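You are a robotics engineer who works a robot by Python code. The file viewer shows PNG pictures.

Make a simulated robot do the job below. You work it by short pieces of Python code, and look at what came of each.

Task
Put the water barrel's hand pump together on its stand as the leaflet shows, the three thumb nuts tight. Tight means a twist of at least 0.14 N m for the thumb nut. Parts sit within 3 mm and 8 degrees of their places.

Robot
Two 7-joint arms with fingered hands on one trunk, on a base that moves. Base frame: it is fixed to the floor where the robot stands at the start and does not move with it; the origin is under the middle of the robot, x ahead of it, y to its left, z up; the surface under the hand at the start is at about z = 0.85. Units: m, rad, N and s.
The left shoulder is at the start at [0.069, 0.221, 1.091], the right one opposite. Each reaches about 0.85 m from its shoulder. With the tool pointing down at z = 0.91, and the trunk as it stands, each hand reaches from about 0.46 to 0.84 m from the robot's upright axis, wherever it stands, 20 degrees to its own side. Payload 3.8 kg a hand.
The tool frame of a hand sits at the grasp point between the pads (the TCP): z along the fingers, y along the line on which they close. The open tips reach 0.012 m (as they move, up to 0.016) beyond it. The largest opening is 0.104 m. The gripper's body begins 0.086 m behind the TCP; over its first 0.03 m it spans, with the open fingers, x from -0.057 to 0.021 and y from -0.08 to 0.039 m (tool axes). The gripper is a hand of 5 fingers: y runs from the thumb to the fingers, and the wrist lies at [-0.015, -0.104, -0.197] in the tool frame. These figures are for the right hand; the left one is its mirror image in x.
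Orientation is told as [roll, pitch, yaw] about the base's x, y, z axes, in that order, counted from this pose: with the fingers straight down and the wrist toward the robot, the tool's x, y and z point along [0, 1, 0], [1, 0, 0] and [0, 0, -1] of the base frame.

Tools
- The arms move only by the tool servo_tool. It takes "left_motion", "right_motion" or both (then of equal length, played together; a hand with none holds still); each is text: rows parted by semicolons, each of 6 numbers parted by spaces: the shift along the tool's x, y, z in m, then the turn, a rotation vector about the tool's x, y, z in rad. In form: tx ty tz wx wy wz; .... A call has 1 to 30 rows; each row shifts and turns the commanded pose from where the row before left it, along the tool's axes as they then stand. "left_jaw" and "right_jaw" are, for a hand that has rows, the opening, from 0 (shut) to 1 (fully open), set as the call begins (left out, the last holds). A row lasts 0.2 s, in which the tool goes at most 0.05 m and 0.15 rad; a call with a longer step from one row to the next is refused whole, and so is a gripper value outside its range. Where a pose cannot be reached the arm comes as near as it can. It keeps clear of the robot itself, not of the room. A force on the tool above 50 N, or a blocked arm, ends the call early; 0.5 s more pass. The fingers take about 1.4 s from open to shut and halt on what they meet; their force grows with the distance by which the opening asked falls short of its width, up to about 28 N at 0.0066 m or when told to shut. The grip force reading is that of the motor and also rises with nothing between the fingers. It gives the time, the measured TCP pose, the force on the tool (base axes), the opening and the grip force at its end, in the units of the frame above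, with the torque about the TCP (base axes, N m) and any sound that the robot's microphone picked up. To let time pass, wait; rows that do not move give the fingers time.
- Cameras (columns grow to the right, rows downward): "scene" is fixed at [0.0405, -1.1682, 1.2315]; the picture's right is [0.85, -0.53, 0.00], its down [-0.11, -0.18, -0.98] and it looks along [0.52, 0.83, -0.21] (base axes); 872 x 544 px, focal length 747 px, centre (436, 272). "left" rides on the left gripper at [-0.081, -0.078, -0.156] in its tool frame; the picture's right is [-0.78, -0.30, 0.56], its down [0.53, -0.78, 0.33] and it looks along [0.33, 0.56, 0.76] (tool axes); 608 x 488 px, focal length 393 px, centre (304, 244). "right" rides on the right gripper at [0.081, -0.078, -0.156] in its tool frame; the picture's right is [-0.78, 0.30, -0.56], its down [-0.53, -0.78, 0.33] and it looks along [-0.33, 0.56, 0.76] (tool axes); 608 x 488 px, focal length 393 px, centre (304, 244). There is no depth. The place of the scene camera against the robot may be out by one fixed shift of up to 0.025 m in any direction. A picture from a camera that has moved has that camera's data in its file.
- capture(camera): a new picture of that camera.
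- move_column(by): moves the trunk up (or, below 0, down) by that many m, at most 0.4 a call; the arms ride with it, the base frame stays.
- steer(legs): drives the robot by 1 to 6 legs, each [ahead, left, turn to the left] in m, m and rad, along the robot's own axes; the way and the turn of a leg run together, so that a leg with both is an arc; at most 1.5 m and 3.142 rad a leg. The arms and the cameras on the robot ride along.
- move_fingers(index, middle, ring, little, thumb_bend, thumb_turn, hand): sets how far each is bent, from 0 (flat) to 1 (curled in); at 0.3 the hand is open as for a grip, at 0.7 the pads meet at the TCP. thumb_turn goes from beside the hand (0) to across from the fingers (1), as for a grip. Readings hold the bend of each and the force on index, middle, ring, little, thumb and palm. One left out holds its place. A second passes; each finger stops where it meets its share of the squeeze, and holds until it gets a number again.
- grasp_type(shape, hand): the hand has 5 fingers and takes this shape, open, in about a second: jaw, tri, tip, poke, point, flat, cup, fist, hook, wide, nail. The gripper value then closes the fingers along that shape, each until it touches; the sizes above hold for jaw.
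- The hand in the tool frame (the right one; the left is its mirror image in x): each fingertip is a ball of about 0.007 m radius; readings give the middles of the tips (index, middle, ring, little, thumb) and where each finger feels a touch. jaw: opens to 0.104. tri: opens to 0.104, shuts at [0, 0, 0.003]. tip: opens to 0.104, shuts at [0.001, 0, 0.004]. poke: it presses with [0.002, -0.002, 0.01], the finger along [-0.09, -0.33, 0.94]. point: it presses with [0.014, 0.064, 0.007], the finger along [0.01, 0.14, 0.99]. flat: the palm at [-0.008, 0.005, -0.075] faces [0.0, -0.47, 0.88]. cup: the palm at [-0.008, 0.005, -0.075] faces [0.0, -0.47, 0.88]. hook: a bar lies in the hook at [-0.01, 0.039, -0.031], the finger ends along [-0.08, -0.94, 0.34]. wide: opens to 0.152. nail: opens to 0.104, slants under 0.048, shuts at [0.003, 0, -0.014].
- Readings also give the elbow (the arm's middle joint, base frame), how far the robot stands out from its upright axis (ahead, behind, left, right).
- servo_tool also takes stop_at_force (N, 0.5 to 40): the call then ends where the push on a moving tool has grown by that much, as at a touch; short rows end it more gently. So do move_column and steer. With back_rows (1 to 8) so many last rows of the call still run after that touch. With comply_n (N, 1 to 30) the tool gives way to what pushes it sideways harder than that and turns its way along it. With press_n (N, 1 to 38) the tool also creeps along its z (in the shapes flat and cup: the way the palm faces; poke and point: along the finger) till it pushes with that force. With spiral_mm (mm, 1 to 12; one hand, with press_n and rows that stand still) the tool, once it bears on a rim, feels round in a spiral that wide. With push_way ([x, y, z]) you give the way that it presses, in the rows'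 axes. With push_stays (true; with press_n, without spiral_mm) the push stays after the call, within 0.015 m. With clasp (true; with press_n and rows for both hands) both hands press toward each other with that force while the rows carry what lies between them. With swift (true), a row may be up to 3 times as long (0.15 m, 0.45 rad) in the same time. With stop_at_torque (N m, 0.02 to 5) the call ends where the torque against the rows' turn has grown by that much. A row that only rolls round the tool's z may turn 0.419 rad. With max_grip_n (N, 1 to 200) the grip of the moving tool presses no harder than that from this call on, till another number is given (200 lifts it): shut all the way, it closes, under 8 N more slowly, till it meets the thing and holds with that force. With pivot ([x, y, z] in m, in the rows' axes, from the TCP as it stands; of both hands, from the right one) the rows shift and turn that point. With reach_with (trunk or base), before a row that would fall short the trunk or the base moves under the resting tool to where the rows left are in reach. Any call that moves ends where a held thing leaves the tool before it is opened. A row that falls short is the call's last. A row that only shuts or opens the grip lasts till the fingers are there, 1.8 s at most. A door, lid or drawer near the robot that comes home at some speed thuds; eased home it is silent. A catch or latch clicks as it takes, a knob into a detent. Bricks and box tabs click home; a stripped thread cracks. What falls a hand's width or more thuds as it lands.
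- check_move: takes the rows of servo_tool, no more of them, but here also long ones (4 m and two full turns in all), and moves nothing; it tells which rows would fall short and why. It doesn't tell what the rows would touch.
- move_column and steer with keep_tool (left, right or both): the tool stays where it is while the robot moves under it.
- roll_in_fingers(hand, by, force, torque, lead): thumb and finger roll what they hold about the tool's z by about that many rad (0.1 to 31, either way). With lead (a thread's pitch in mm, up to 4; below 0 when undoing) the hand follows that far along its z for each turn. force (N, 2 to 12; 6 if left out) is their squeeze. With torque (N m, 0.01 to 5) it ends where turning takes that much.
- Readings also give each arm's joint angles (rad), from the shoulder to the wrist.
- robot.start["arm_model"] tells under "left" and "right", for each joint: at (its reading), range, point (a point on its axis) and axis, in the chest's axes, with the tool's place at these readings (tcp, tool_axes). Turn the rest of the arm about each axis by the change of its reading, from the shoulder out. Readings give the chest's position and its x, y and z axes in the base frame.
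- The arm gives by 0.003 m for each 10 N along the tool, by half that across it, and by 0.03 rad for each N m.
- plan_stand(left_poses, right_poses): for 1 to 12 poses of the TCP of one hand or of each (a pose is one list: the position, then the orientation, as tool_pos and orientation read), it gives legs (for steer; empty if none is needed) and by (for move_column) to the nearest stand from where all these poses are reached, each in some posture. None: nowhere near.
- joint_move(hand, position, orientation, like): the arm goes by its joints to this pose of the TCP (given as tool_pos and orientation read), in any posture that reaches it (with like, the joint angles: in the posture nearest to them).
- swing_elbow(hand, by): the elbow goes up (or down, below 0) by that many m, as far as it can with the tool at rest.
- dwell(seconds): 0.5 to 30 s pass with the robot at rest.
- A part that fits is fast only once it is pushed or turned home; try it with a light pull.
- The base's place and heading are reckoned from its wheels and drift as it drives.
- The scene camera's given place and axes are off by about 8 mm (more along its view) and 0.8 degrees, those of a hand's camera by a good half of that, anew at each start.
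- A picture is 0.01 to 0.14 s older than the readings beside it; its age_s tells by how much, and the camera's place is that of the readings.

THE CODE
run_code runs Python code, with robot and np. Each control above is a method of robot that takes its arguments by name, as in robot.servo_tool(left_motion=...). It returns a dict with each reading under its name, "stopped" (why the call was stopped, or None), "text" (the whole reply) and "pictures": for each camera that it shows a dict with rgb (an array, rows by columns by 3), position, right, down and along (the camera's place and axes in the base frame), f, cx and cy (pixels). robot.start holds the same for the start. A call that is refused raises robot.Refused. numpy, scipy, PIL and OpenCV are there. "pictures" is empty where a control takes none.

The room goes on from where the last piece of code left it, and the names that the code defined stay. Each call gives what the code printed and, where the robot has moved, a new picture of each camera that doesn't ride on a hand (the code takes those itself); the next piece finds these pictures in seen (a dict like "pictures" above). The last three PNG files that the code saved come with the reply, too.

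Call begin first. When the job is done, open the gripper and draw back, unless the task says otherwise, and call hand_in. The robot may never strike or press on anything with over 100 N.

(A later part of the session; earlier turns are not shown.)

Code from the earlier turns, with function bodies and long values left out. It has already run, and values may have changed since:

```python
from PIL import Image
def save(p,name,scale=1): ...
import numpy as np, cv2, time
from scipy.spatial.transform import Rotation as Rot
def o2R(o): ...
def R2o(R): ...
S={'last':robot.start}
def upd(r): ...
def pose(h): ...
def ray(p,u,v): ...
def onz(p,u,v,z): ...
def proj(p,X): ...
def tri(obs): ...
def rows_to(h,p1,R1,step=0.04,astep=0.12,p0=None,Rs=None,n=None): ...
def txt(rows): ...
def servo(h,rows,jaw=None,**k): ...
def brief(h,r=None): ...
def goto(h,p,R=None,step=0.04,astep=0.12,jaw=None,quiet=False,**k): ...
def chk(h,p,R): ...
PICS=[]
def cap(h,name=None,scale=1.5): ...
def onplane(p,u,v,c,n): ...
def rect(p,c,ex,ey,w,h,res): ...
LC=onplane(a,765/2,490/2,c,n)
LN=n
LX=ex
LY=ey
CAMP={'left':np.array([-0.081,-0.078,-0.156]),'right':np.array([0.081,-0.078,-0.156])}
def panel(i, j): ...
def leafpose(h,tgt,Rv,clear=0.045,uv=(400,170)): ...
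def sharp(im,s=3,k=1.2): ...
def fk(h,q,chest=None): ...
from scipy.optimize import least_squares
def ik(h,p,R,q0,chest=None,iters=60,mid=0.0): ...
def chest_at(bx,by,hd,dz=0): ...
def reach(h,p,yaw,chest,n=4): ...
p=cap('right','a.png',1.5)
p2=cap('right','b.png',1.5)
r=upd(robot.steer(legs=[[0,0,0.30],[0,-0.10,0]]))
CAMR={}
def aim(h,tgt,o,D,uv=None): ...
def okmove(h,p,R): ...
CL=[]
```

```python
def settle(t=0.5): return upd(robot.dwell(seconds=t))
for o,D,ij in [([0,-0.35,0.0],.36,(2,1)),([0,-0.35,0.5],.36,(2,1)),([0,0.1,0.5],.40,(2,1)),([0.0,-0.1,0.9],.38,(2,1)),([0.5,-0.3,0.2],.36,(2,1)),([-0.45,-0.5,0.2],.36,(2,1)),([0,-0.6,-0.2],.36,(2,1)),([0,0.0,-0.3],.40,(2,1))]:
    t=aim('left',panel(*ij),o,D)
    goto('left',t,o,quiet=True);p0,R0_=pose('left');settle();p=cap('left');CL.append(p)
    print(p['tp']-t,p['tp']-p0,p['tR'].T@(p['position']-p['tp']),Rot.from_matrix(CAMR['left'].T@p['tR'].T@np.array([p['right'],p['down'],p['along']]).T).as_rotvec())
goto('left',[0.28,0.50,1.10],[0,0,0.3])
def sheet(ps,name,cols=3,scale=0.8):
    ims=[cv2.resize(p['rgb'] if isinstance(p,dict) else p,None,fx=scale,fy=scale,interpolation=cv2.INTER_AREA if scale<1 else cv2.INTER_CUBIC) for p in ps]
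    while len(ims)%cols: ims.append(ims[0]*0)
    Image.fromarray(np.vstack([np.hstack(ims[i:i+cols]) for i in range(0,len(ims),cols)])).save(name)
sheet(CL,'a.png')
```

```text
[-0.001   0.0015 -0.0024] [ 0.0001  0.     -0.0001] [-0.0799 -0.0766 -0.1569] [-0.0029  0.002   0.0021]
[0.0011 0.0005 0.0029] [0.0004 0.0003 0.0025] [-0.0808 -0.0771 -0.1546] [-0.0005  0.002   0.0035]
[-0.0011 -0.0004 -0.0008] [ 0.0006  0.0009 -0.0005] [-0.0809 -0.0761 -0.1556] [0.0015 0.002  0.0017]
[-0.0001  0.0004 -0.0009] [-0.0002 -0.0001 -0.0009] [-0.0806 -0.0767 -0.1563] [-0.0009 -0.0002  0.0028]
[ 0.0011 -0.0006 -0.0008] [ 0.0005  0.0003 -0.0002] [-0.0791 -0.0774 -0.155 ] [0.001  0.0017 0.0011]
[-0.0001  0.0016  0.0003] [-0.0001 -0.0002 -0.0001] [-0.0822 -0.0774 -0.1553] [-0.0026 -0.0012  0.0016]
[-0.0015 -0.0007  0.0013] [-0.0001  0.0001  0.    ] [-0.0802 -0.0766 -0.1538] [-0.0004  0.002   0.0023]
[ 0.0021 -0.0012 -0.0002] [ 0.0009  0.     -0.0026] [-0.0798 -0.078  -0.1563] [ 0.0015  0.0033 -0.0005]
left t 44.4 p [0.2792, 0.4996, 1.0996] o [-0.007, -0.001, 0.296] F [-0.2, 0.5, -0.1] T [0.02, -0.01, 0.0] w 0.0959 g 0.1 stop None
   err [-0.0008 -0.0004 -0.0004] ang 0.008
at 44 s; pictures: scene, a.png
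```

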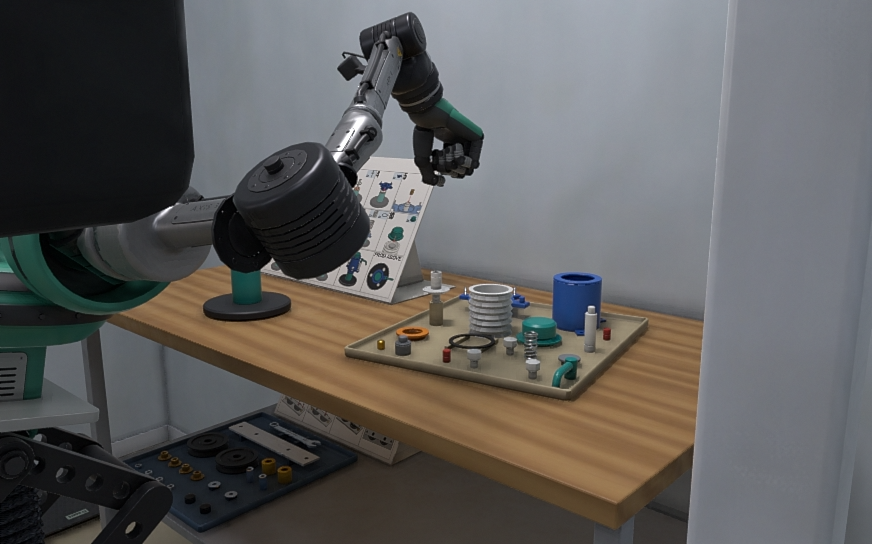

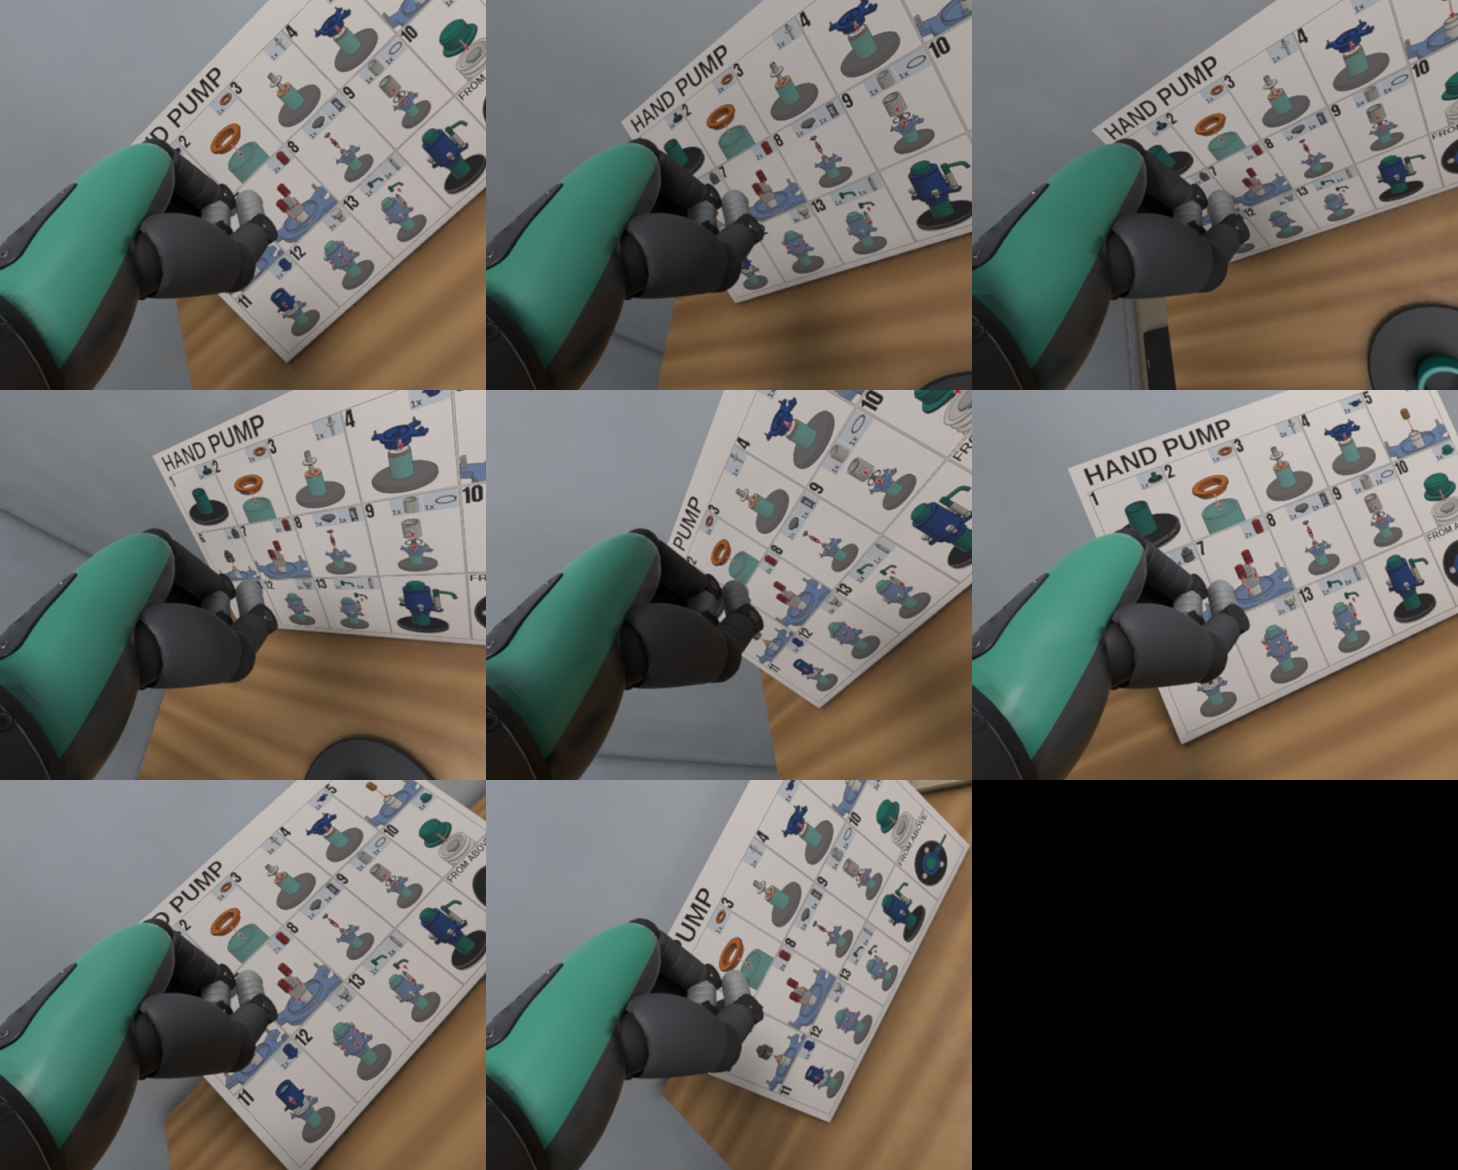

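```python
RV=[([0,0,0.6],.42,(3,1)),([0,0,1.0],.40,(2.5,1)),([0.3,-0.2,1.0],.38,(2.5,1)),([0,-0.35,1.0],.36,(2.5,1)),([-0.35,-0.2,1.0],.38,(2.5,1)),([0,-0.2,1.5],.38,(2.5,1)),([0,-0.35,0.5],.38,(3,1)),([0.3,-0.5,0.5],.38,(3,1)),([0,-0.3,0.1],.38,(3,1))]
for o,D,ij in RV:
    t=aim('right',panel(*ij),o,D);print(o,t,'gap %.3f'%((t-LC)@LN),okmove('right',t,o)[1][:100])
```

```text
[0, 0, 0.6] [0.6321 0.0528 1.1648] gap 0.205 every row is in reach
right fingertips at the last pose, as now bent (base frame): [[0.625, 0.055, 1
[0, 0, 1.0] [0.69   0.078  1.1481] gap 0.142 every row is in reach
right fingertips at the last pose, as now bent (base frame): [[0.682, 0.077, 1
[0.3, -0.2, 1.0] [0.7209 0.0429 1.0747] gap 0.088 every row is in reach
right fingertips at the last pose, as now bent (base frame): [[0.722, 0.023, 1
[0, -0.35, 1.0] [0.6801 0.0603 1.0647] gap 0.113 every row is in reach
right fingertips at the last pose, as now bent (base frame): [[0.662, 0.043, 1
[-0.35, -0.2, 1.0] [0.629  0.0919 1.1161] gap 0.173 every row is in reach
right fingertips at the last pose, as now bent (base frame): [[0.6, 0.093, 1.1
[0, -0.2, 1.5] [0.7669 0.0702 1.1021] gap 0.057 right hand would fall short: row 5 (row 5: the arm is stretched; short by 0.053 m and 0.157 rad; no 
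[0, -0.35, 0.5] [0.5966 0.0491 1.0766] gap 0.191 every row is in reach
right fingertips at the last pose, as now bent (base frame): [[0.573, 0.042, 1
[0.3, -0.5, 0.5] [0.6175 0.0098 1.0243] gap 0.156 every row is in reach
right fingertips at the last pose, as now bent (base frame): [[0.596, -0.015, 
[0, -0.3, 0.1] [0.5545 0.1091 1.0854] gap 0.216 every row is in reach
right fingertips at the last pose, as now bent (base frame): [[0.533, 0.113, 1
at 44 s; pictures: scene
```

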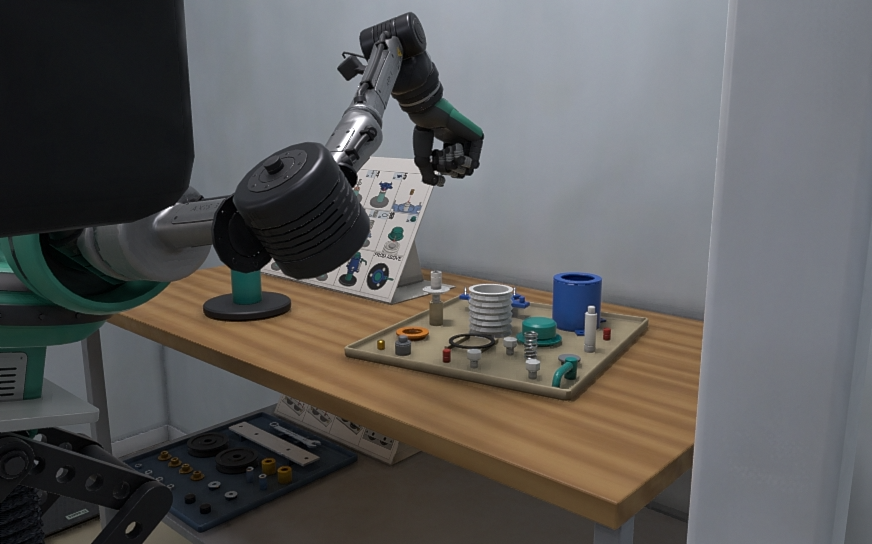

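```python
RV=[([0,0,0.6],.42,(3,1)),([0,0,1.0],.40,(2.5,1)),([0.3,-0.2,1.0],.40,(2.5,1)),([0,-0.35,1.0],.37,(2.5,1)),([-0.35,-0.2,1.0],.38,(2.5,1)),([-0.3,-0.1,1.3],.38,(2.5,1)),([0,-0.35,0.5],.38,(3,1)),([0.25,-0.35,0.5],.40,(3,1)),([0,-0.3,0.1],.38,(3,1))]
CR=[]
for o,D,ij in RV:
    t=aim('right',panel(*ij),o,D)
    if not okmove('right',t,o)[0]: print('skip',o);continue
    goto('right',t,o,quiet=True);settle();p=cap('right');CR.append(p)
    print(p['tp']-t,p['tR'].T@(p['position']-p['tp']),S['last']['right_elbow'])
sheet(CR,'a.png')
```

```text
[ 0.0006 -0.0004 -0.0005] [ 0.0803 -0.0775 -0.1549] [0.4042, -0.2915, 1.2504]
[0.     0.0009 0.0011] [ 0.0803 -0.0779 -0.1559] [0.4131, -0.2131, 1.2146]
[ 0.0006 -0.0002 -0.0014] [ 0.0821 -0.0786 -0.1564] [0.4454, -0.3098, 1.1493]
[-0.0006 -0.0003  0.001 ] [ 0.0803 -0.0773 -0.1574] [0.4285, -0.3708, 1.1684]
[-0.0005  0.0006  0.0003] [ 0.0799 -0.0782 -0.1553] [0.4149, -0.3089, 1.2332]
[ 0.0008 -0.002   0.0013] [ 0.0817 -0.0768 -0.1544] [0.4316, -0.2712, 1.2021]
[-0.001   0.0007 -0.0005] [ 0.0808 -0.0759 -0.1559] [0.4079, -0.3662, 1.2218]
[ 0.0007  0.0009 -0.0009] [ 0.0803 -0.0778 -0.1567] [0.3968, -0.4379, 1.1757]
[-0.0009  0.0014  0.0004] [ 0.081  -0.0775 -0.1552] [0.4008, -0.2485, 1.2552]
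at 65 s; pictures: scene, a.png
```

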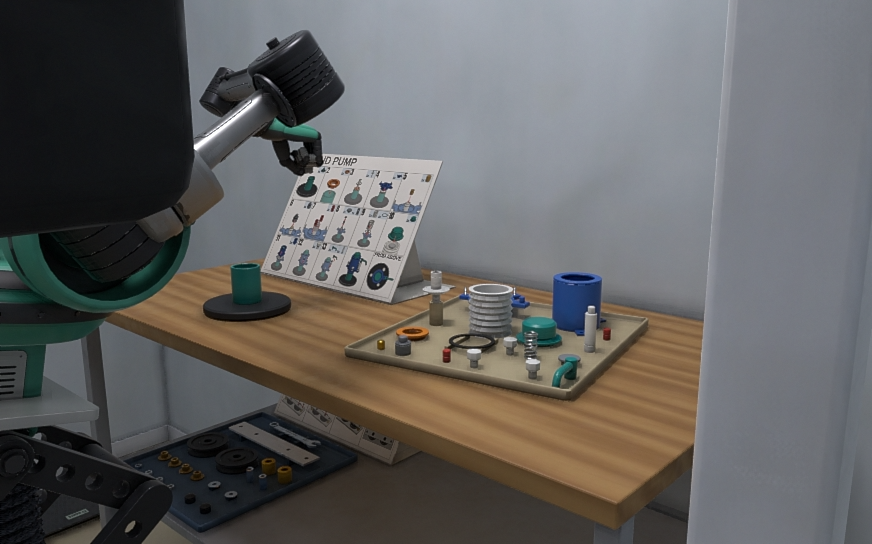

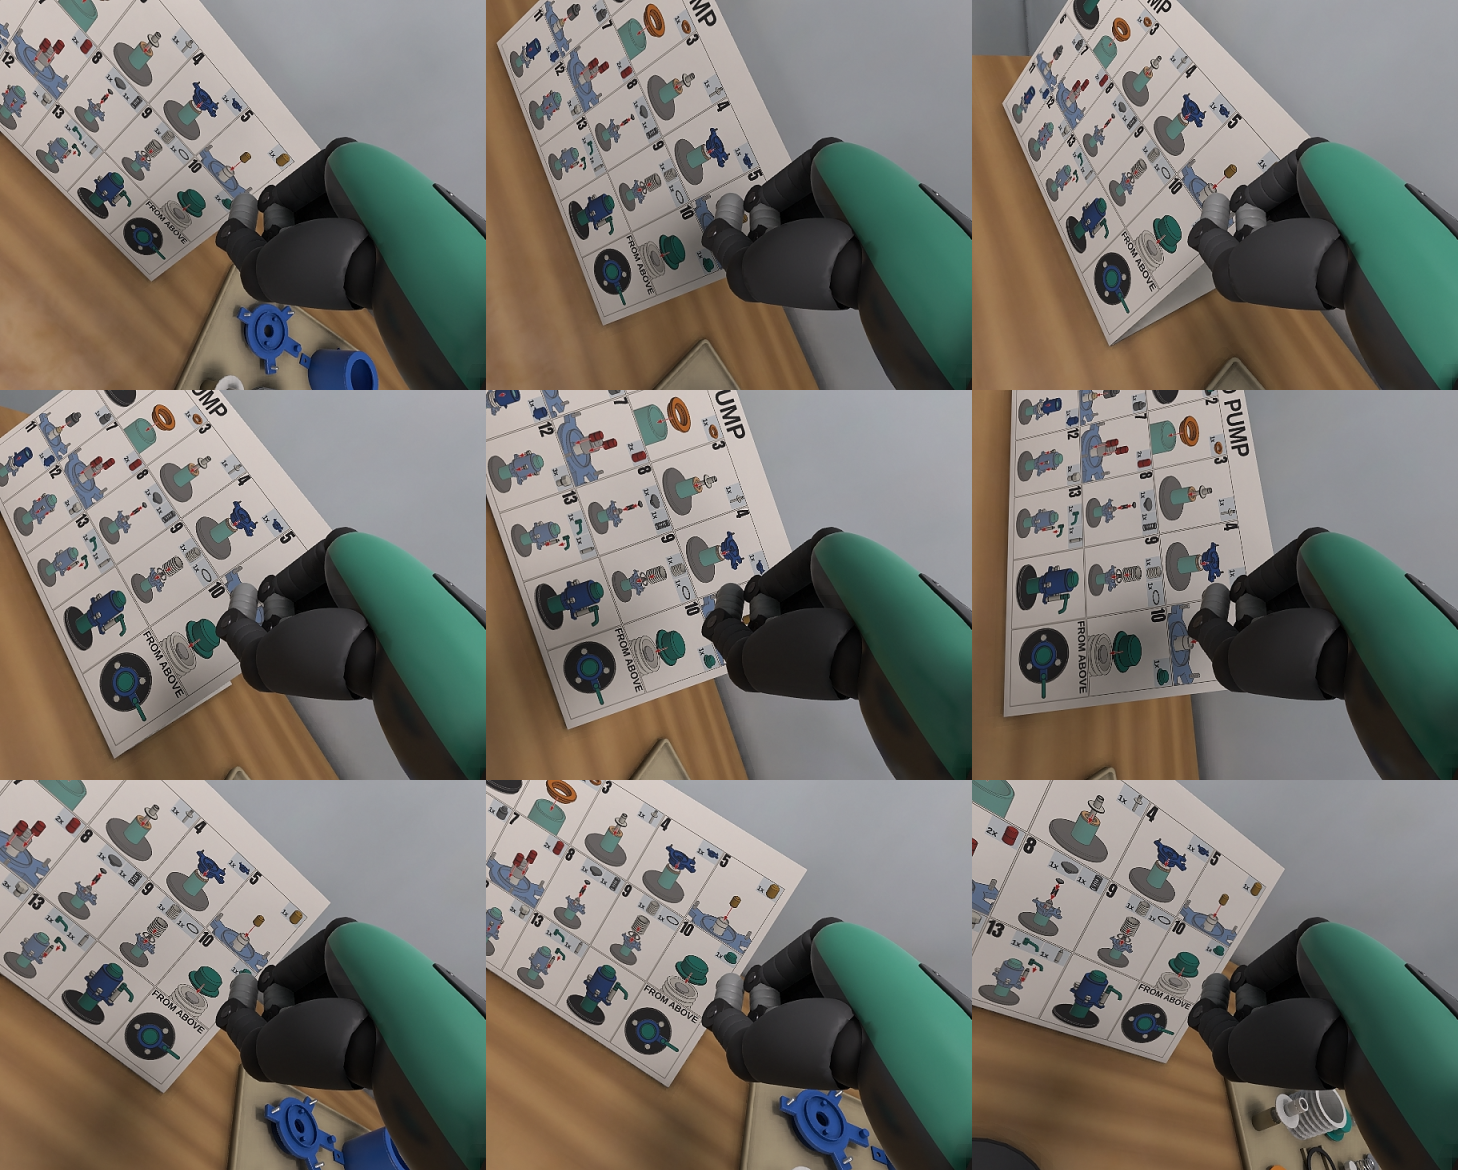

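```python
def handmask(h):
    m=np.full((488,608),255,np.uint8)
    poly=np.array([[0,280],[110,190],[175,165],[215,170],[275,220],[335,228],[360,290],[330,360],[290,385],[180,385],[120,488],[0,488]])
    if h=='right': poly=poly*[-1,1]+[608,0]
    cv2.fillPoly(m,[poly.astype(np.int32)],0);return m
res=0.0006;W_,H_=.44,.34
def rectg(p):
    g=cv2.cvtColor(p['rgb'],cv2.COLOR_RGB2GRAY)
    if p['cam']=='right': g=cv2.GaussianBlur(g,(0,0),0.9)
    q=dict(p);q['rgb']=g;im=rect(q,LC,LX,LY,W_,H_,res).astype(np.float32)
    q['rgb']=handmask(p['cam']);m=rect(q,LC,LX,LY,W_,H_,res)>250
    return im,m
def r2X(x,y): return LC+(x*res-W_/2)*LX+(H_/2-y*res)*LY
ALL=CL+CR;RG=[rectg(p) for p in ALL]
def match(ti,pt,j,hw=16,sr=26):
    x,y=pt;im,m=RG[ti];im2,m2=RG[j]
    if x-hw-sr<0 or y-hw-sr<0 or x+hw+sr>=im.shape[1] or y+hw+sr>=im.shape[0]: return None
    T=im[y-hw:y+hw+1,x-hw:x+hw+1];Wn=im2[y-hw-sr:y+hw+sr+1,x-hw-sr:x+hw+sr+1]
    c=cv2.matchTemplate(Wn,T,cv2.TM_CCOEFF_NORMED);iy,ix=np.unravel_index(c.argmax(),c.shape)
    if c.max()<0.9 or min(ix,iy)<1 or max(ix,iy)>=2*sr: return None
    X,Y=x+ix-sr,y+iy-sr
    if not m2[Y-hw:Y+hw+1,X-hw:X+hw+1].all(): return None
    dx=0.5*(c[iy,ix-1]-c[iy,ix+1])/(c[iy,ix-1]-2*c[iy,ix]+c[iy,ix+1]);dy=0.5*(c[iy-1,ix]-c[iy+1,ix])/(c[iy-1,ix]-2*c[iy,ix]+c[iy+1,ix])
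    return X+dx,Y+dy
OBS=[];PT=[];used=[]
for ti in (5,11,16,6):
    im,m=RG[ti];me=cv2.erode(m.astype(np.uint8),np.ones((41,41)));me[:70]=0;me[-50:]=0;me[:,:45]=0;me[:,-45:]=0
    cs=cv2.goodFeaturesToTrack(im,70,0.05,25,mask=me,blockSize=15)[:,0].astype(int)
    for pt in cs:
        if any(np.linalg.norm(pt-u)<20 for u in used): continue
        ob=[(j,match(ti,pt,j)) for j in range(len(ALL))];ob=[(j,o) for j,o in ob if o is not None]
        if len(ob)<5: continue
        used.append(pt);k=len(PT);PT.append(r2X(*pt))
        for j,o in ob: OBS.append((j,k,*proj(ALL[j],r2X(*o))))
OBS=np.array(OBS);PT=np.array(PT);print(len(PT),len(OBS),np.bincount(OBS[:,0].astype(int)))
def campose(p,src):
    if src=='pic': return np.array(p['position']),np.array([p['right'],p['down'],p['along']]).T
    return p['tp']+p['tR']@CAMP[p['cam']],p['tR']@CAMR[p['cam']]
from scipy.sparse import lil_matrix
def BA(src,intr=False,percam=False):
    J=OBS[:,0].astype(int);K=OBS[:,1].astype(int);cid=np.array([0 if p['cam']=='left' else 1 for p in ALL])
    cp=[campose(p,src) for p in ALL];C=np.array([c[0] for c in cp]);Rm=np.array([c[1] for c in cp])
    n=len(ALL)
    def f(x):
        d=x[:12].reshape(2,6);it=x[12:20].reshape(2,4)*intr;pc=x[20:20+6*n].reshape(n,6)*percam;P=x[20+6*n:].reshape(-1,3)
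        dd=d[cid]+pc
        C2=C+np.einsum('nij,nj->ni',Rm,dd[:,:3]);R2=Rm@Rot.from_rotvec(dd[:,3:]).as_matrix()
        Xc=np.einsum('nij,ni->nj',R2[J],P[K]-C2[J]);xy=Xc[:,:2]/Xc[:,2:];i_=it[cid[J]]
        uv=xy*(392.7*(1+i_[:,0]+i_[:,1]*(xy**2).sum(1)))[:,None]+[303.5,243.5]+i_[:,2:]*392.7
        return np.r_[(uv-OBS[:,2:]).ravel(),x[12:20]*10,(x[20:20+6*n].reshape(n,6)*[300,300,300,200,200,200]).ravel()]
    x0=np.r_[np.zeros(20+6*n),PT.ravel()]
    s=least_squares(f,x0,loss='soft_l1',f_scale=0.5,x_scale='jac',max_nfev=25)
    r=f(s.x)[:2*len(OBS)].reshape(-1,2)
    print(src,intr,percam,'rms',np.sqrt((r**2).mean()),'med',np.median(np.abs(r)));print(s.x[:12].reshape(2,6));
    if intr: print(s.x[12:20].reshape(2,4))
    if percam: print('percam std',s.x[20:20+6*n].reshape(n,6).std(0))
    return s.x
t0=time.time()
x1=BA('pic');x2=BA('tool');x3=BA('pic',True);x4=BA('pic',True,True);print(time.time()-t0)
```

```text
114 1507 [ 86  76  82  84  79  91  95  99  84 103  85 104  94 104  78  90  73]
pic False False rms 0.6829295356704036 med 0.3901074452254818
[[-0.0046 -0.0011 -0.0082 -0.0048  0.003   0.0072]
 [ 0.0016 -0.0016 -0.0005  0.0044 -0.004   0.0027]]
tool False False rms 0.6673310896133854 med 0.3719639926943472
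[[-0.0053  0.0019 -0.0057  0.0028  0.0075  0.014 ]
 [-0.0007 -0.0019  0.0012 -0.0024 -0.0036  0.008 ]]
pic True False rms 0.6770857201976378 med 0.40159175354708054
[[-0.0024 -0.0008 -0.005  -0.0023 -0.0014  0.0063]
 [ 0.0007 -0.0014  0.0011  0.0025 -0.001   0.0024]]
[[-0.0123  0.0022  0.002  -0.0026]
 [-0.0029 -0.0096  0.0008  0.0028]]
pic True True rms 0.23313230787244535 med 0.05974879306530312
[[-0.0003 -0.0002 -0.0012 -0.0001  0.0001  0.0043]
 [ 0.0004 -0.      0.0013  0.0001  0.0007  0.0013]]
[[-0.0047 -0.0017  0.     -0.0005]
 [ 0.0026  0.0008 -0.0006 -0.    ]]
percam std [0.0012 0.0012 0.0019 0.0016 0.002  0.0018]
32.6301167011261
at 65 s; pictures: none, as the robot has not moved
```

```python
def gn(f,x0,iters=8,eps=1e-6,huber=None,lam=1e-9):
    x=np.array(x0,float)
    for it in range(iters):
        r=f(x);Jm=np.empty((len(r),len(x)))
        for i in range(len(x)):
            y=x.copy();y[i]+=eps;Jm[:,i]=(f(y)-r)/eps
        w=np.ones(len(r)) if huber is None else 1/(1+(r/huber)**2)
        H=Jm.T@(Jm*w[:,None]);dx=-np.linalg.solve(H+lam*np.eye(len(x)),Jm.T@(r*w));x+=dx
        if np.abs(dx).max()<1e-6: break
    return x,np.linalg.inv(H+lam*np.eye(len(x)))
J=OBS[:,0].astype(int);K=OBS[:,1].astype(int);cid=np.array([0 if p['cam']=='left' else 1 for p in ALL]);n=len(ALL)
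cp=[campose(p,'pic') for p in ALL];C=np.array([c[0] for c in cp]);Rm=np.array([c[1] for c in cp])
# points lie on one plane: 2 coordinates each + plane offset/tilt
P2=np.c_[(PT-LC)@LX,(PT-LC)@LY]
def unpack(x):
    pc=x[:6*n].reshape(n,6);it=x[6*n:6*n+8].reshape(2,4);pl=x[6*n+8:6*n+11];q=x[6*n+11:].reshape(-1,2)
    P=LC+q[:,:1]*LX+q[:,1:]*LY+(pl[0]+q@pl[1:])[:,None]*LN
    return C+np.einsum('nij,nj->ni',Rm,pc[:,:3]),Rm@Rot.from_rotvec(pc[:,3:]).as_matrix(),it,P,pc
def fS(x,wi=1.):
    C2,R2,it,P,pc=unpack(x)
    Xc=np.einsum('nij,ni->nj',R2[J],P[K]-C2[J]);xy=Xc[:,:2]/Xc[:,2:];i_=it[cid[J]]
    uv=xy*(392.7*(1+i_[:,0]+i_[:,1]*(xy**2).sum(1)))[:,None]+[303.5,243.5]+i_[:,2:]*392.7
    return np.r_[(uv-OBS[:,2:]).ravel()/0.12,it.ravel()*wi,(pc/[.01,.01,.01,.02,.02,.02]).ravel()]
x0=np.r_[np.zeros(6*n+11),P2.ravel()]
xs,_=gn(fS,x0,4);xs,cov=gn(fS,xs,6,huber=2.5)
r=fS(xs)[:2*len(OBS)]*0.12;print('med',np.median(np.abs(r)));print(unpack(xs)[2],np.sqrt(np.diag(cov))[6*n:6*n+8])
xs2,cov=gn(lambda x:fS(x,1e6),xs,6,huber=2.5)
r=fS(xs2)[:2*len(OBS)]*0.12;print('med fixed intr',np.median(np.abs(r)))
print(unpack(xs2)[4]*1000)
```

```text
med 0.057167983104861264
[[-0.0008 -0.0012 -0.     -0.0003]
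 [ 0.0012  0.0012 -0.0008 -0.0008]] [0.0008 0.0007 0.0007 0.0006 0.0013 0.0007 0.0008 0.0007]
med fixed intr 0.05726963869709323
[[ 0.8266 -0.1661 -3.4449  1.8106 -0.0046  3.895 ]
 [ 0.5283  0.5534 -5.1609 -2.4456  2.8719  0.6515]
 [-1.533   0.8455 -5.029  -0.9797  6.6043  5.8109]
 [-0.42   -1.634  -4.6466 -4.7248  7.5428  4.173 ]
 [-0.7192 -2.9332 -6.3699 -5.3663  2.6278  3.5023]
 [-0.8852  1.9521 -2.7901  1.7563  1.5616  3.8709]
 [ 0.8451  0.3916 -4.6907  0.4552 -1.9241  3.9805]
 [ 0.0682 -1.1719 -3.5941  1.1566 -1.1659  6.6389]
 [-0.5085 -1.6183  2.3799  0.6972  1.6731 -0.1537]
 [-1.3816 -2.0435  3.5143 -2.1705  2.3339  1.3862]
 [ 0.9017 -1.3872  3.9667 -2.3186  0.8225 -0.4066]
 [-0.222  -0.646   3.6544 -0.7425 -1.0442 -2.566 ]
 [-2.1986 -0.9778  3.0028  0.3875  1.6042  1.3041]
 [-1.1151 -1.954   3.0881 -1.647  -0.6176 -2.2777]
 [-0.6527 -0.1246  3.4026  2.2483  2.1287  0.2393]
 [-0.1726 -0.6297  2.4889  4.5951  1.1582 -0.7902]
 [-0.7113  0.1151  4.6987  5.8482  2.5591  2.9615]]
at 65 s; pictures: none, as the robot has not moved
```

```python
Cv,Rv_,_,Pv,_=unpack(xs2)
def toolpose(p,src):
    if src=='tool': return p['tp'],p['tR']
    c,R=campose(p,'pic');Rt=R@CAMR0[p['cam']].T;return c-Rt@CAMP0[p['cam']],Rt
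CAMP0={'left':np.array([-0.081,-0.078,-0.156]),'right':np.array([0.081,-0.078,-0.156])}
CAMR0={}
for h in('left','right'):
    ps=[p for p in PICS if p['cam']==h]
    ps=[p for i,p in enumerate(ps) if i==0 or np.linalg.norm(p['position']-ps[i-1]['position'])>0.01]
    Ms=np.array([p['tR'].T@np.array([p['right'],p['down'],p['along']]).T for p in ps]);CAMR0[h]=Rot.from_matrix(Ms).mean().as_matrix()
    print(h,len(ps),np.mean([p['tR'].T@(p['position']-p['tp']) for p in ps],0),CAMR0[h].T)
Mx=np.diag([-1,1,1.]);avg=Rot.from_matrix([CAMR0['right'],Mx@CAMR0['left']@Mx]).mean().as_matrix();CAMR0={'right':avg,'left':Mx@avg@Mx};print(avg.T)
def resid(x,src):
    s=1+x[0];Rw=Rot.from_rotvec(x[1:4]).as_matrix();tw=x[4:7];d=x[7:19].reshape(2,6);out=[]
    for i,p in enumerate(ALL):
        c=LC+s*Rw@(Cv[i]-LC)+tw;R=Rw@Rv_[i];h=p['cam']
        Rt=R@(CAMR0[h]@Rot.from_rotvec(d[cid[i],3:]).as_matrix()).T;t=c-Rt@(CAMP0[h]+d[cid[i],:3])
        tp,tR=toolpose(p,src)
        out.append(np.r_[tp-t,Rot.from_matrix(tR@Rt.T).as_rotvec()])
    return np.array(out)
RES={}
for src in('pic','tool'):
    x,cov=gn(lambda x:np.r_[(resid(x,src)/([.0007]*3+[.002]*3)).ravel(),x[7:]/np.tile([.004]*3+[.008]*3,2)],np.zeros(19),4)
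    RES[src]=resid(x,src);print(src,x[:7],'\n',x[7:].reshape(2,6)*1000,'\n sd',np.sqrt(np.diag(cov))[7:].reshape(2,6)*1000);print(RES[src].std(0)*1000)
print(np.c_[RES['pic'],RES['tool']].round(4)*1000)
```

```text
left 16 [-0.0803 -0.0772 -0.1557] [[-0.7761 -0.2959  0.5569]
 [ 0.5349 -0.7766  0.3328]
 [ 0.334   0.5562  0.761 ]]
right 12 [ 0.081  -0.0774 -0.156 ] [[-0.7762  0.296  -0.5567]
 [-0.5345 -0.7772  0.332 ]
 [-0.3343  0.5553  0.7615]]
[[-0.7762  0.2959 -0.5568]
 [-0.5347 -0.7769  0.3324]
 [-0.3342  0.5557  0.7613]]
pic [-0.0042  0.0052  0.0069 -0.0013 -0.0016  0.0019  0.0024] 
 [[-0.6789 -0.1879 -5.76   -5.129   1.5755 10.7028]
 [ 0.589   4.3341  1.6351  0.4424 -4.271   5.977 ]] 
 sd [[0.5948 1.1401 1.6646 1.4549 1.2779 1.3456]
 [0.621  1.2038 1.7049 1.3222 1.3821 1.395 ]]
[0.7366 0.3806 0.579  0.7798 0.9717 0.9376]
tool [-0.0082  0.0064  0.0058 -0.0015 -0.002   0.0022  0.0017] 
 [[ 0.1185  0.8673 -3.1948 -3.7779  0.164  11.8236]
 [ 0.9761  5.1014  4.1501  0.6297 -4.021   6.7647]] 
 sd [[0.5928 1.1414 1.6634 1.4543 1.278  1.3449]
 [0.619  1.2042 1.7043 1.3223 1.3817 1.394 ]]
[0.5075 0.5165 0.7397 1.1268 0.8387 0.9621]
[[-0.9  0.2  0.2 -0.2  1.6  1.1 -0.2 -0.5 -1.1 -0.6 -0.8  0.1]
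 [ 0.7  0.3  0.8  0.4  1.5 -1.6  0.5  0.5  1.7  0.1  0.7 -0.4]
 [ 1.7  0.3 -0.3  0.7 -1.3  0.7  0.1  0.2 -0.1  1.1  0.7  1.5]
 [-1.2  0.3  0.5  0.7 -0.6 -0.6 -1.2 -0.3 -0.3 -0.5 -1.  -1.1]
 [ 0.   0.3 -1.1 -0.4 -1.9 -1.   0.5 -0.5 -0.9  0.  -0.4 -0.4]
 [-0.7 -0.8  0.3  0.7  0.7  0.1  0.1  0.1  0.1 -0.7 -0.8 -2.2]
 [ 0.2 -0.1 -0.5  0.4  0.6  0.2 -0.7 -0.1  0.5 -0.5 -0.   1.1]
 [-0.5  0.6 -0.1 -1.  -0.2  0.8  0.3  0.5 -0.7  1.7 -0.2  0.5]
 [ 0.4 -0.  -1.1  0.7 -1.3 -1.6 -0.1 -0.  -0.1 -2.4  0.1 -0.5]
 [ 0.1 -0.3  0.4 -0.6  0.2  1.5 -0.3  0.1  0.3  0.4  0.8  1.2]
 [-1.2 -0.4  1.   0.3 -0.2  0.9  0.1  0.2  0.6  1.4  0.4 -0. ]
 [-0.4 -0.2  0.6  1.3 -0.6 -0.6 -0.4  0.3 -0.9  1.  -1.3 -1.1]
 [ 0.4  0.   0.1 -1.9 -0.1  0.8  0.2  0.5  0.1 -1.4  1.5 -1. ]
 [-0.1 -0.4 -0.2  0.4  0.2 -0.9  0.3 -1.5  1.2  2.1  0.5  0.7]
 [ 0.5  0.2  0.   0.7 -0.4  0.9 -0.4 -0.4 -0.4 -0.1 -1.3  1. ]
 [ 0.9 -0.5 -0.5 -0.7  1.4 -0.7  1.1  0.7 -0.7 -0.2  0.8  0.2]
 [-0.   0.4 -0.   0.2  0.5 -0.   0.2  0.2  0.5 -0.8  0.9 -0.6]]
at 65 s; pictures: none, as the robot has not moved
```

```python
TV=[([0.60,-0.10,1.05],[0,0,0.3]),([0.70,-0.12,1.04],[0,0,0.0]),([0.55,-0.20,1.04],[0,0,-0.4]),([0.56,-0.30,1.04],[0,0,0.3]),([0.70,-0.36,1.04],[0,0,0.3]),([0.72,-0.42,1.04],[0,0,0.8]),([0.60,-0.40,1.04],[0,0,1.3]),([0.70,-0.25,1.04],[0,0,1.1]),([0.60,-0.25,1.04],[0,0.1,1.7]),([0.50,-0.28,1.04],[0,0,0.9])]
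TP=[]
goto('right',[0.58,-0.05,1.09],[0,0,0.3],quiet=True)
for t,o in TV:
    if not okmove('right',t,o)[0]: print('skip',t,o);continue
    goto('right',t,o,quiet=True);settle();p=cap('right');TP.append(p)
    print(p['tp']-t,S['last']['right_elbow'],S['last']['right_joint angles'])
sheet(TP[:4],'a.png',2,1.2);sheet(TP[4:8],'b.png',2,1.2);sheet(TP[8:],'c.png',2,1.2)
```

```text
[ 0.0006 -0.0001  0.0008] [0.386, -0.4434, 1.1879] [2.347, 0.941, -1.759, 1.922, 1.436, -1.346, 0.991]
[-0.0002 -0.0029 -0.0012] [0.4104, -0.4043, 1.193] [2.248, 0.78, -1.801, 1.548, 1.346, -1.365, 1.07]
[-0.0003  0.0001  0.0011] [0.3564, -0.4814, 1.1844] [2.443, 1.089, -1.812, 2.169, 1.37, -1.791, 1.655]
[-0.0001  0.0021 -0.0015] [0.2605, -0.5621, 1.0963] [2.426, 1.616, -1.731, 2.176, 1.478, -1.435, 0.559]
[ 0.0003 -0.0014  0.0001] [0.3154, -0.5299, 1.1389] [2.377, 1.351, -1.859, 1.555, 1.566, -1.239, 0.208]
[ 0.0017  0.0001 -0.0001] [0.3435, -0.5086, 1.1434] [2.244, 1.237, -1.761, 1.054, 1.993, -1.36, -0.689]
[-0.0015  0.0006  0.0015] [0.2865, -0.5507, 1.1124] [2.253, 1.506, -1.649, 1.471, 2.101, -1.602, -0.918]
[0.0013 0.0002 0.0002] [0.3751, -0.476, 1.1488] [2.124, 1.084, -1.653, 1.285, 2.025, -1.3, -0.606]
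[-0.0016  0.0001 -0.0012] [0.3595, -0.4975, 1.1433] [2.149, 1.178, -1.62, 1.515, 2.168, -1.58, -0.976]
[0.0008 0.0006 0.0014] [0.2309, -0.5698, 1.0877] [2.224, 1.712, -1.491, 2.208, 1.876, -1.377, -0.037]
at 89 s; pictures: scene, a.png, b.png, c.png
```

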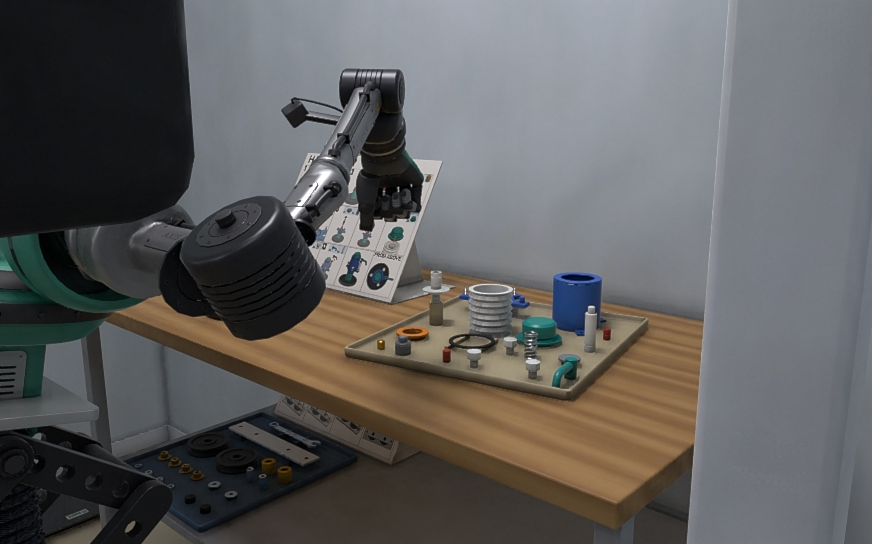

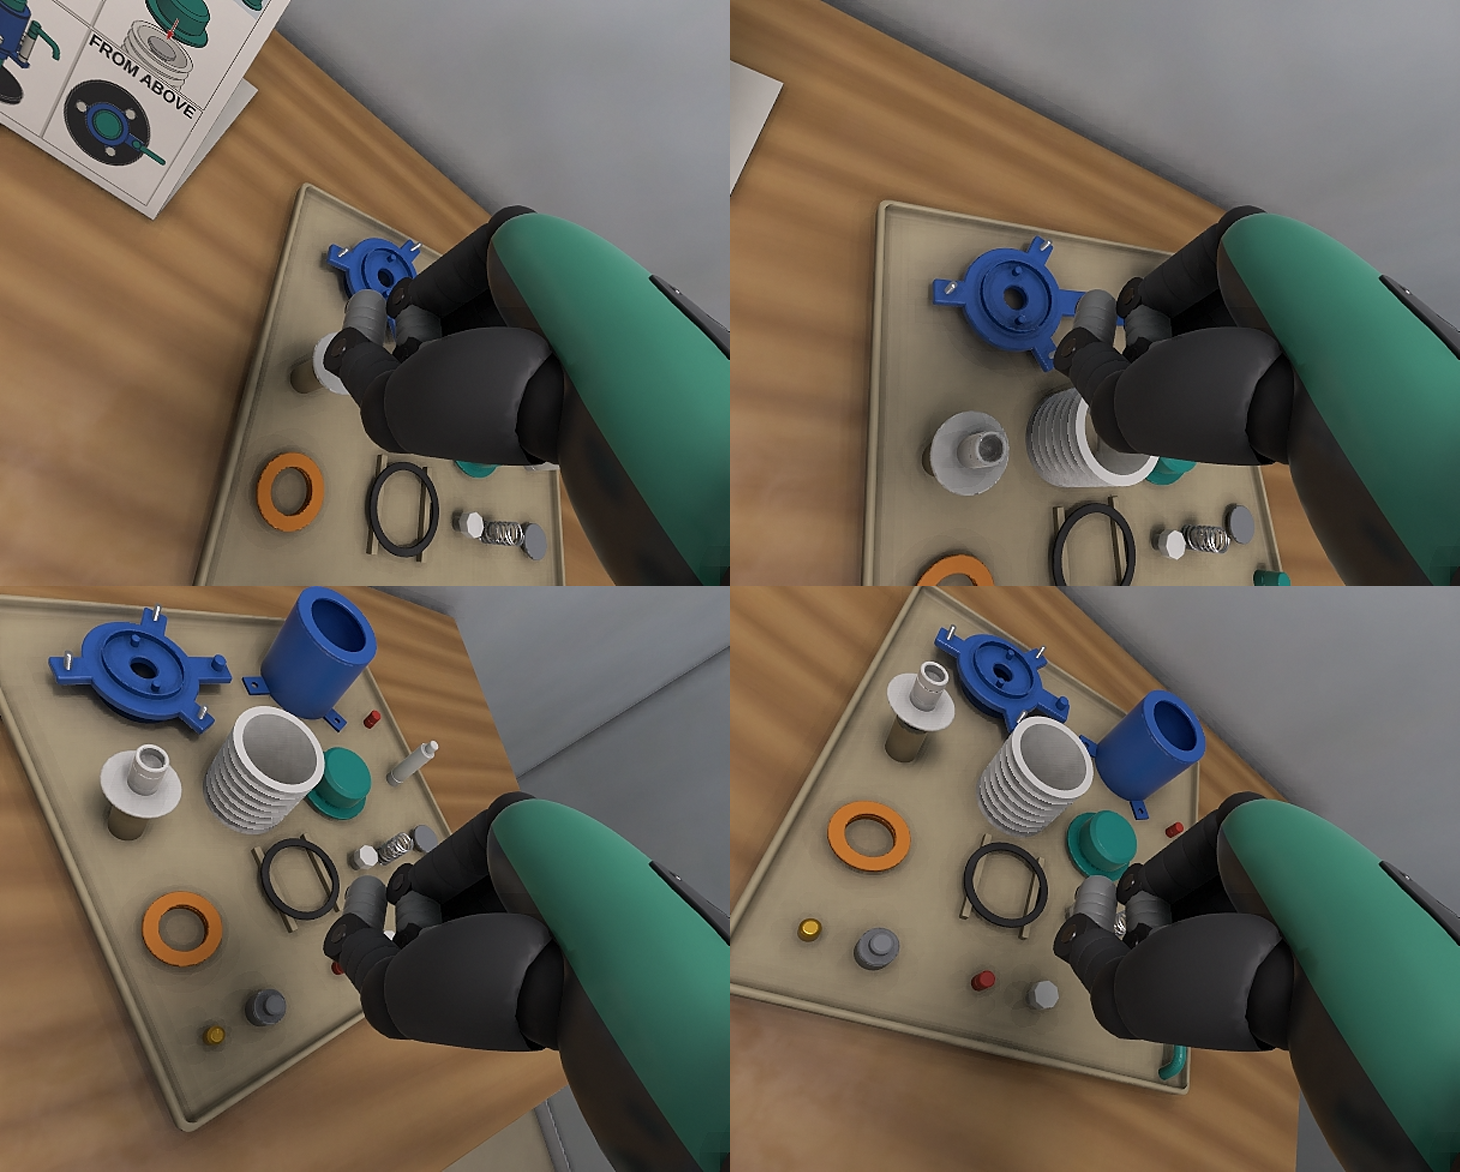

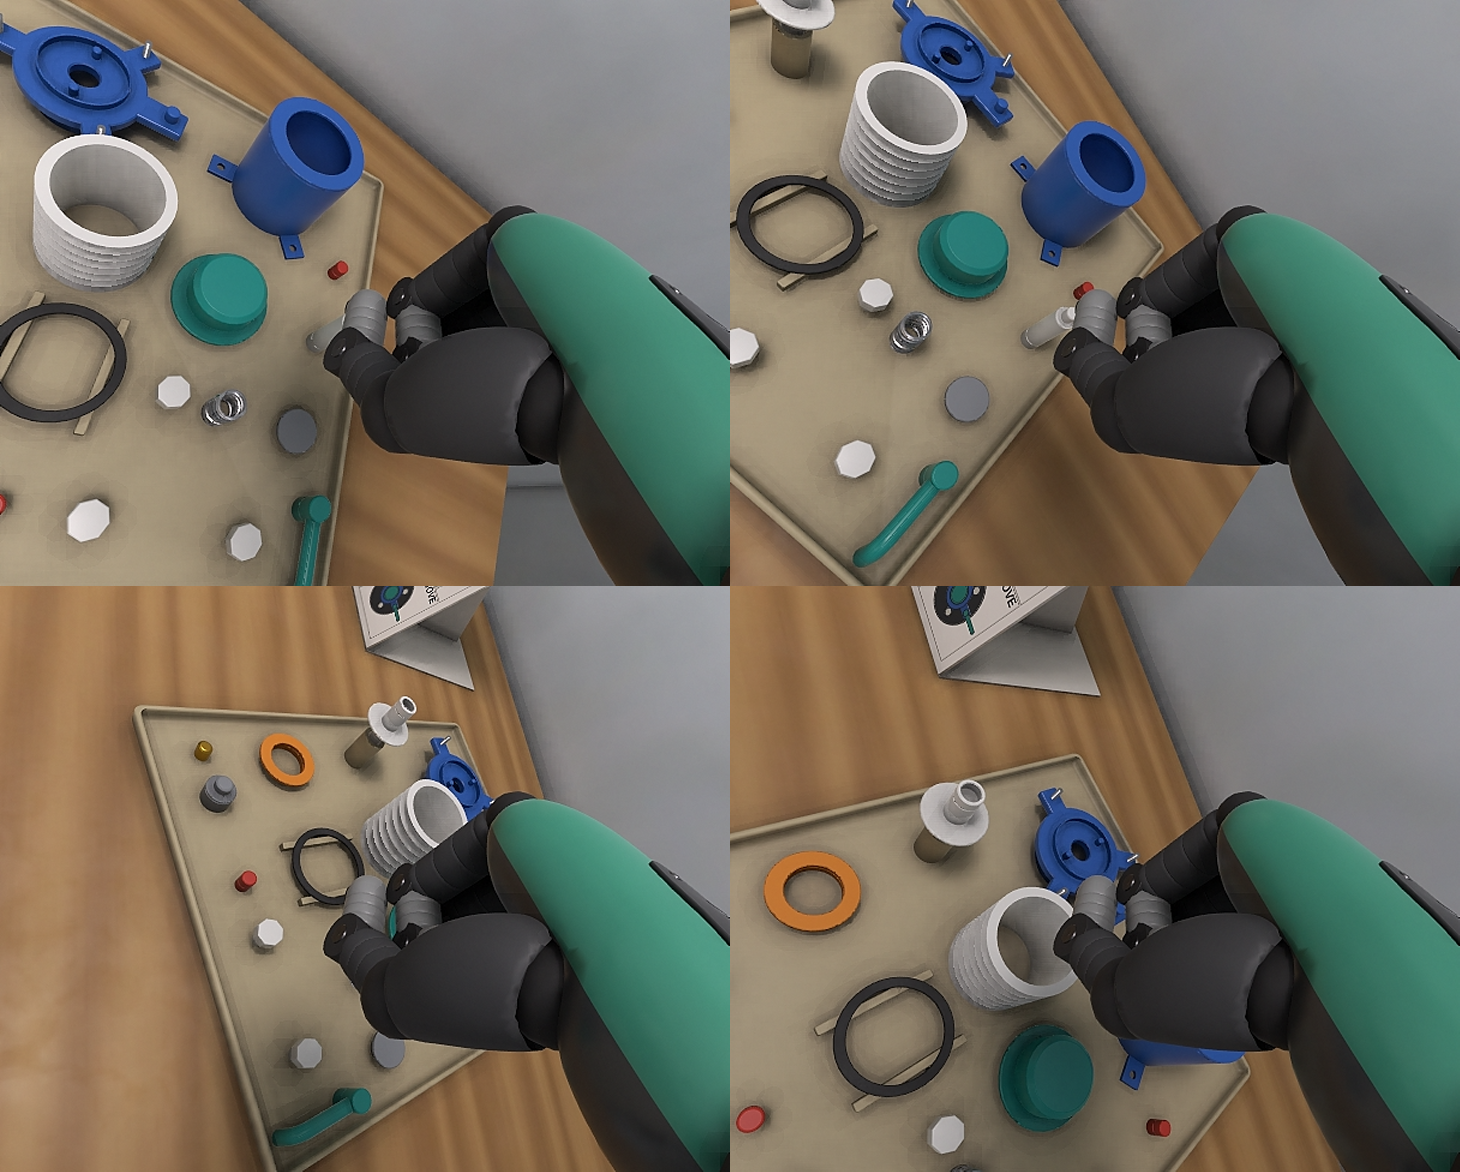

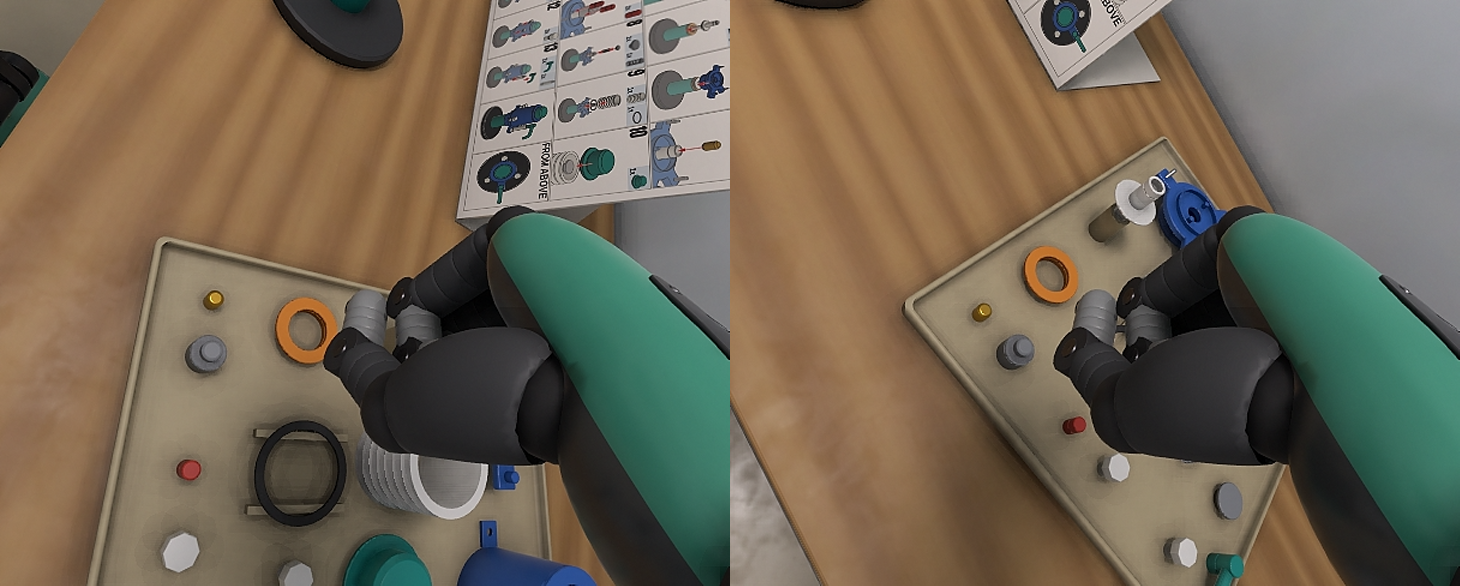

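```python
SP=[]
for o,D,uv in [([0,0,1.3],.30,(200,300)),([0,0,1.9],.30,(180,220)),([0,0.0,0.8],.30,(180,220)),([0,0,0.2],.30,(170,330)),([0,0,0.8],.34,(100,420))]:
    t=aim('right',[.442,.157,.92],o,D,uv)
    ok=okmove('right',t,o)[0];print(o,t,ok)
    if not ok or t[2]<1.0: continue
    goto('right',t,o,quiet=True);settle();SP.append(cap('right'))
sheet(SP,'a.png',3,0.9)
for t,o in [([0.78,-0.16,1.03],[0,0,0.3]),([0.80,-0.33,1.03],[0,0,0.1])]:
    goto('right',[0.62,-0.1,1.07],o,quiet=True) if t[1]>-0.2 else None
    if not okmove('right',t,o)[0]: print('skip',t,o);continue
    goto('right',t,o,quiet=True);settle();TP.append(cap('right'))
sheet(TP[10:],'b.png',2,1.3)
```

```text
[0, 0, 1.3] [0.4563 0.1234 1.0377] True
[0, 0, 1.9] [0.5263 0.1131 1.0249] True
[0, 0.0, 0.8] [0.4411 0.062  1.0249] True
[0, 0, 0.2] [0.4456 0.1273 1.0478] True
[0, 0, 0.8] [0.5091 0.1777 1.0994] True
at 109 s; pictures: scene, a.png, b.png
```

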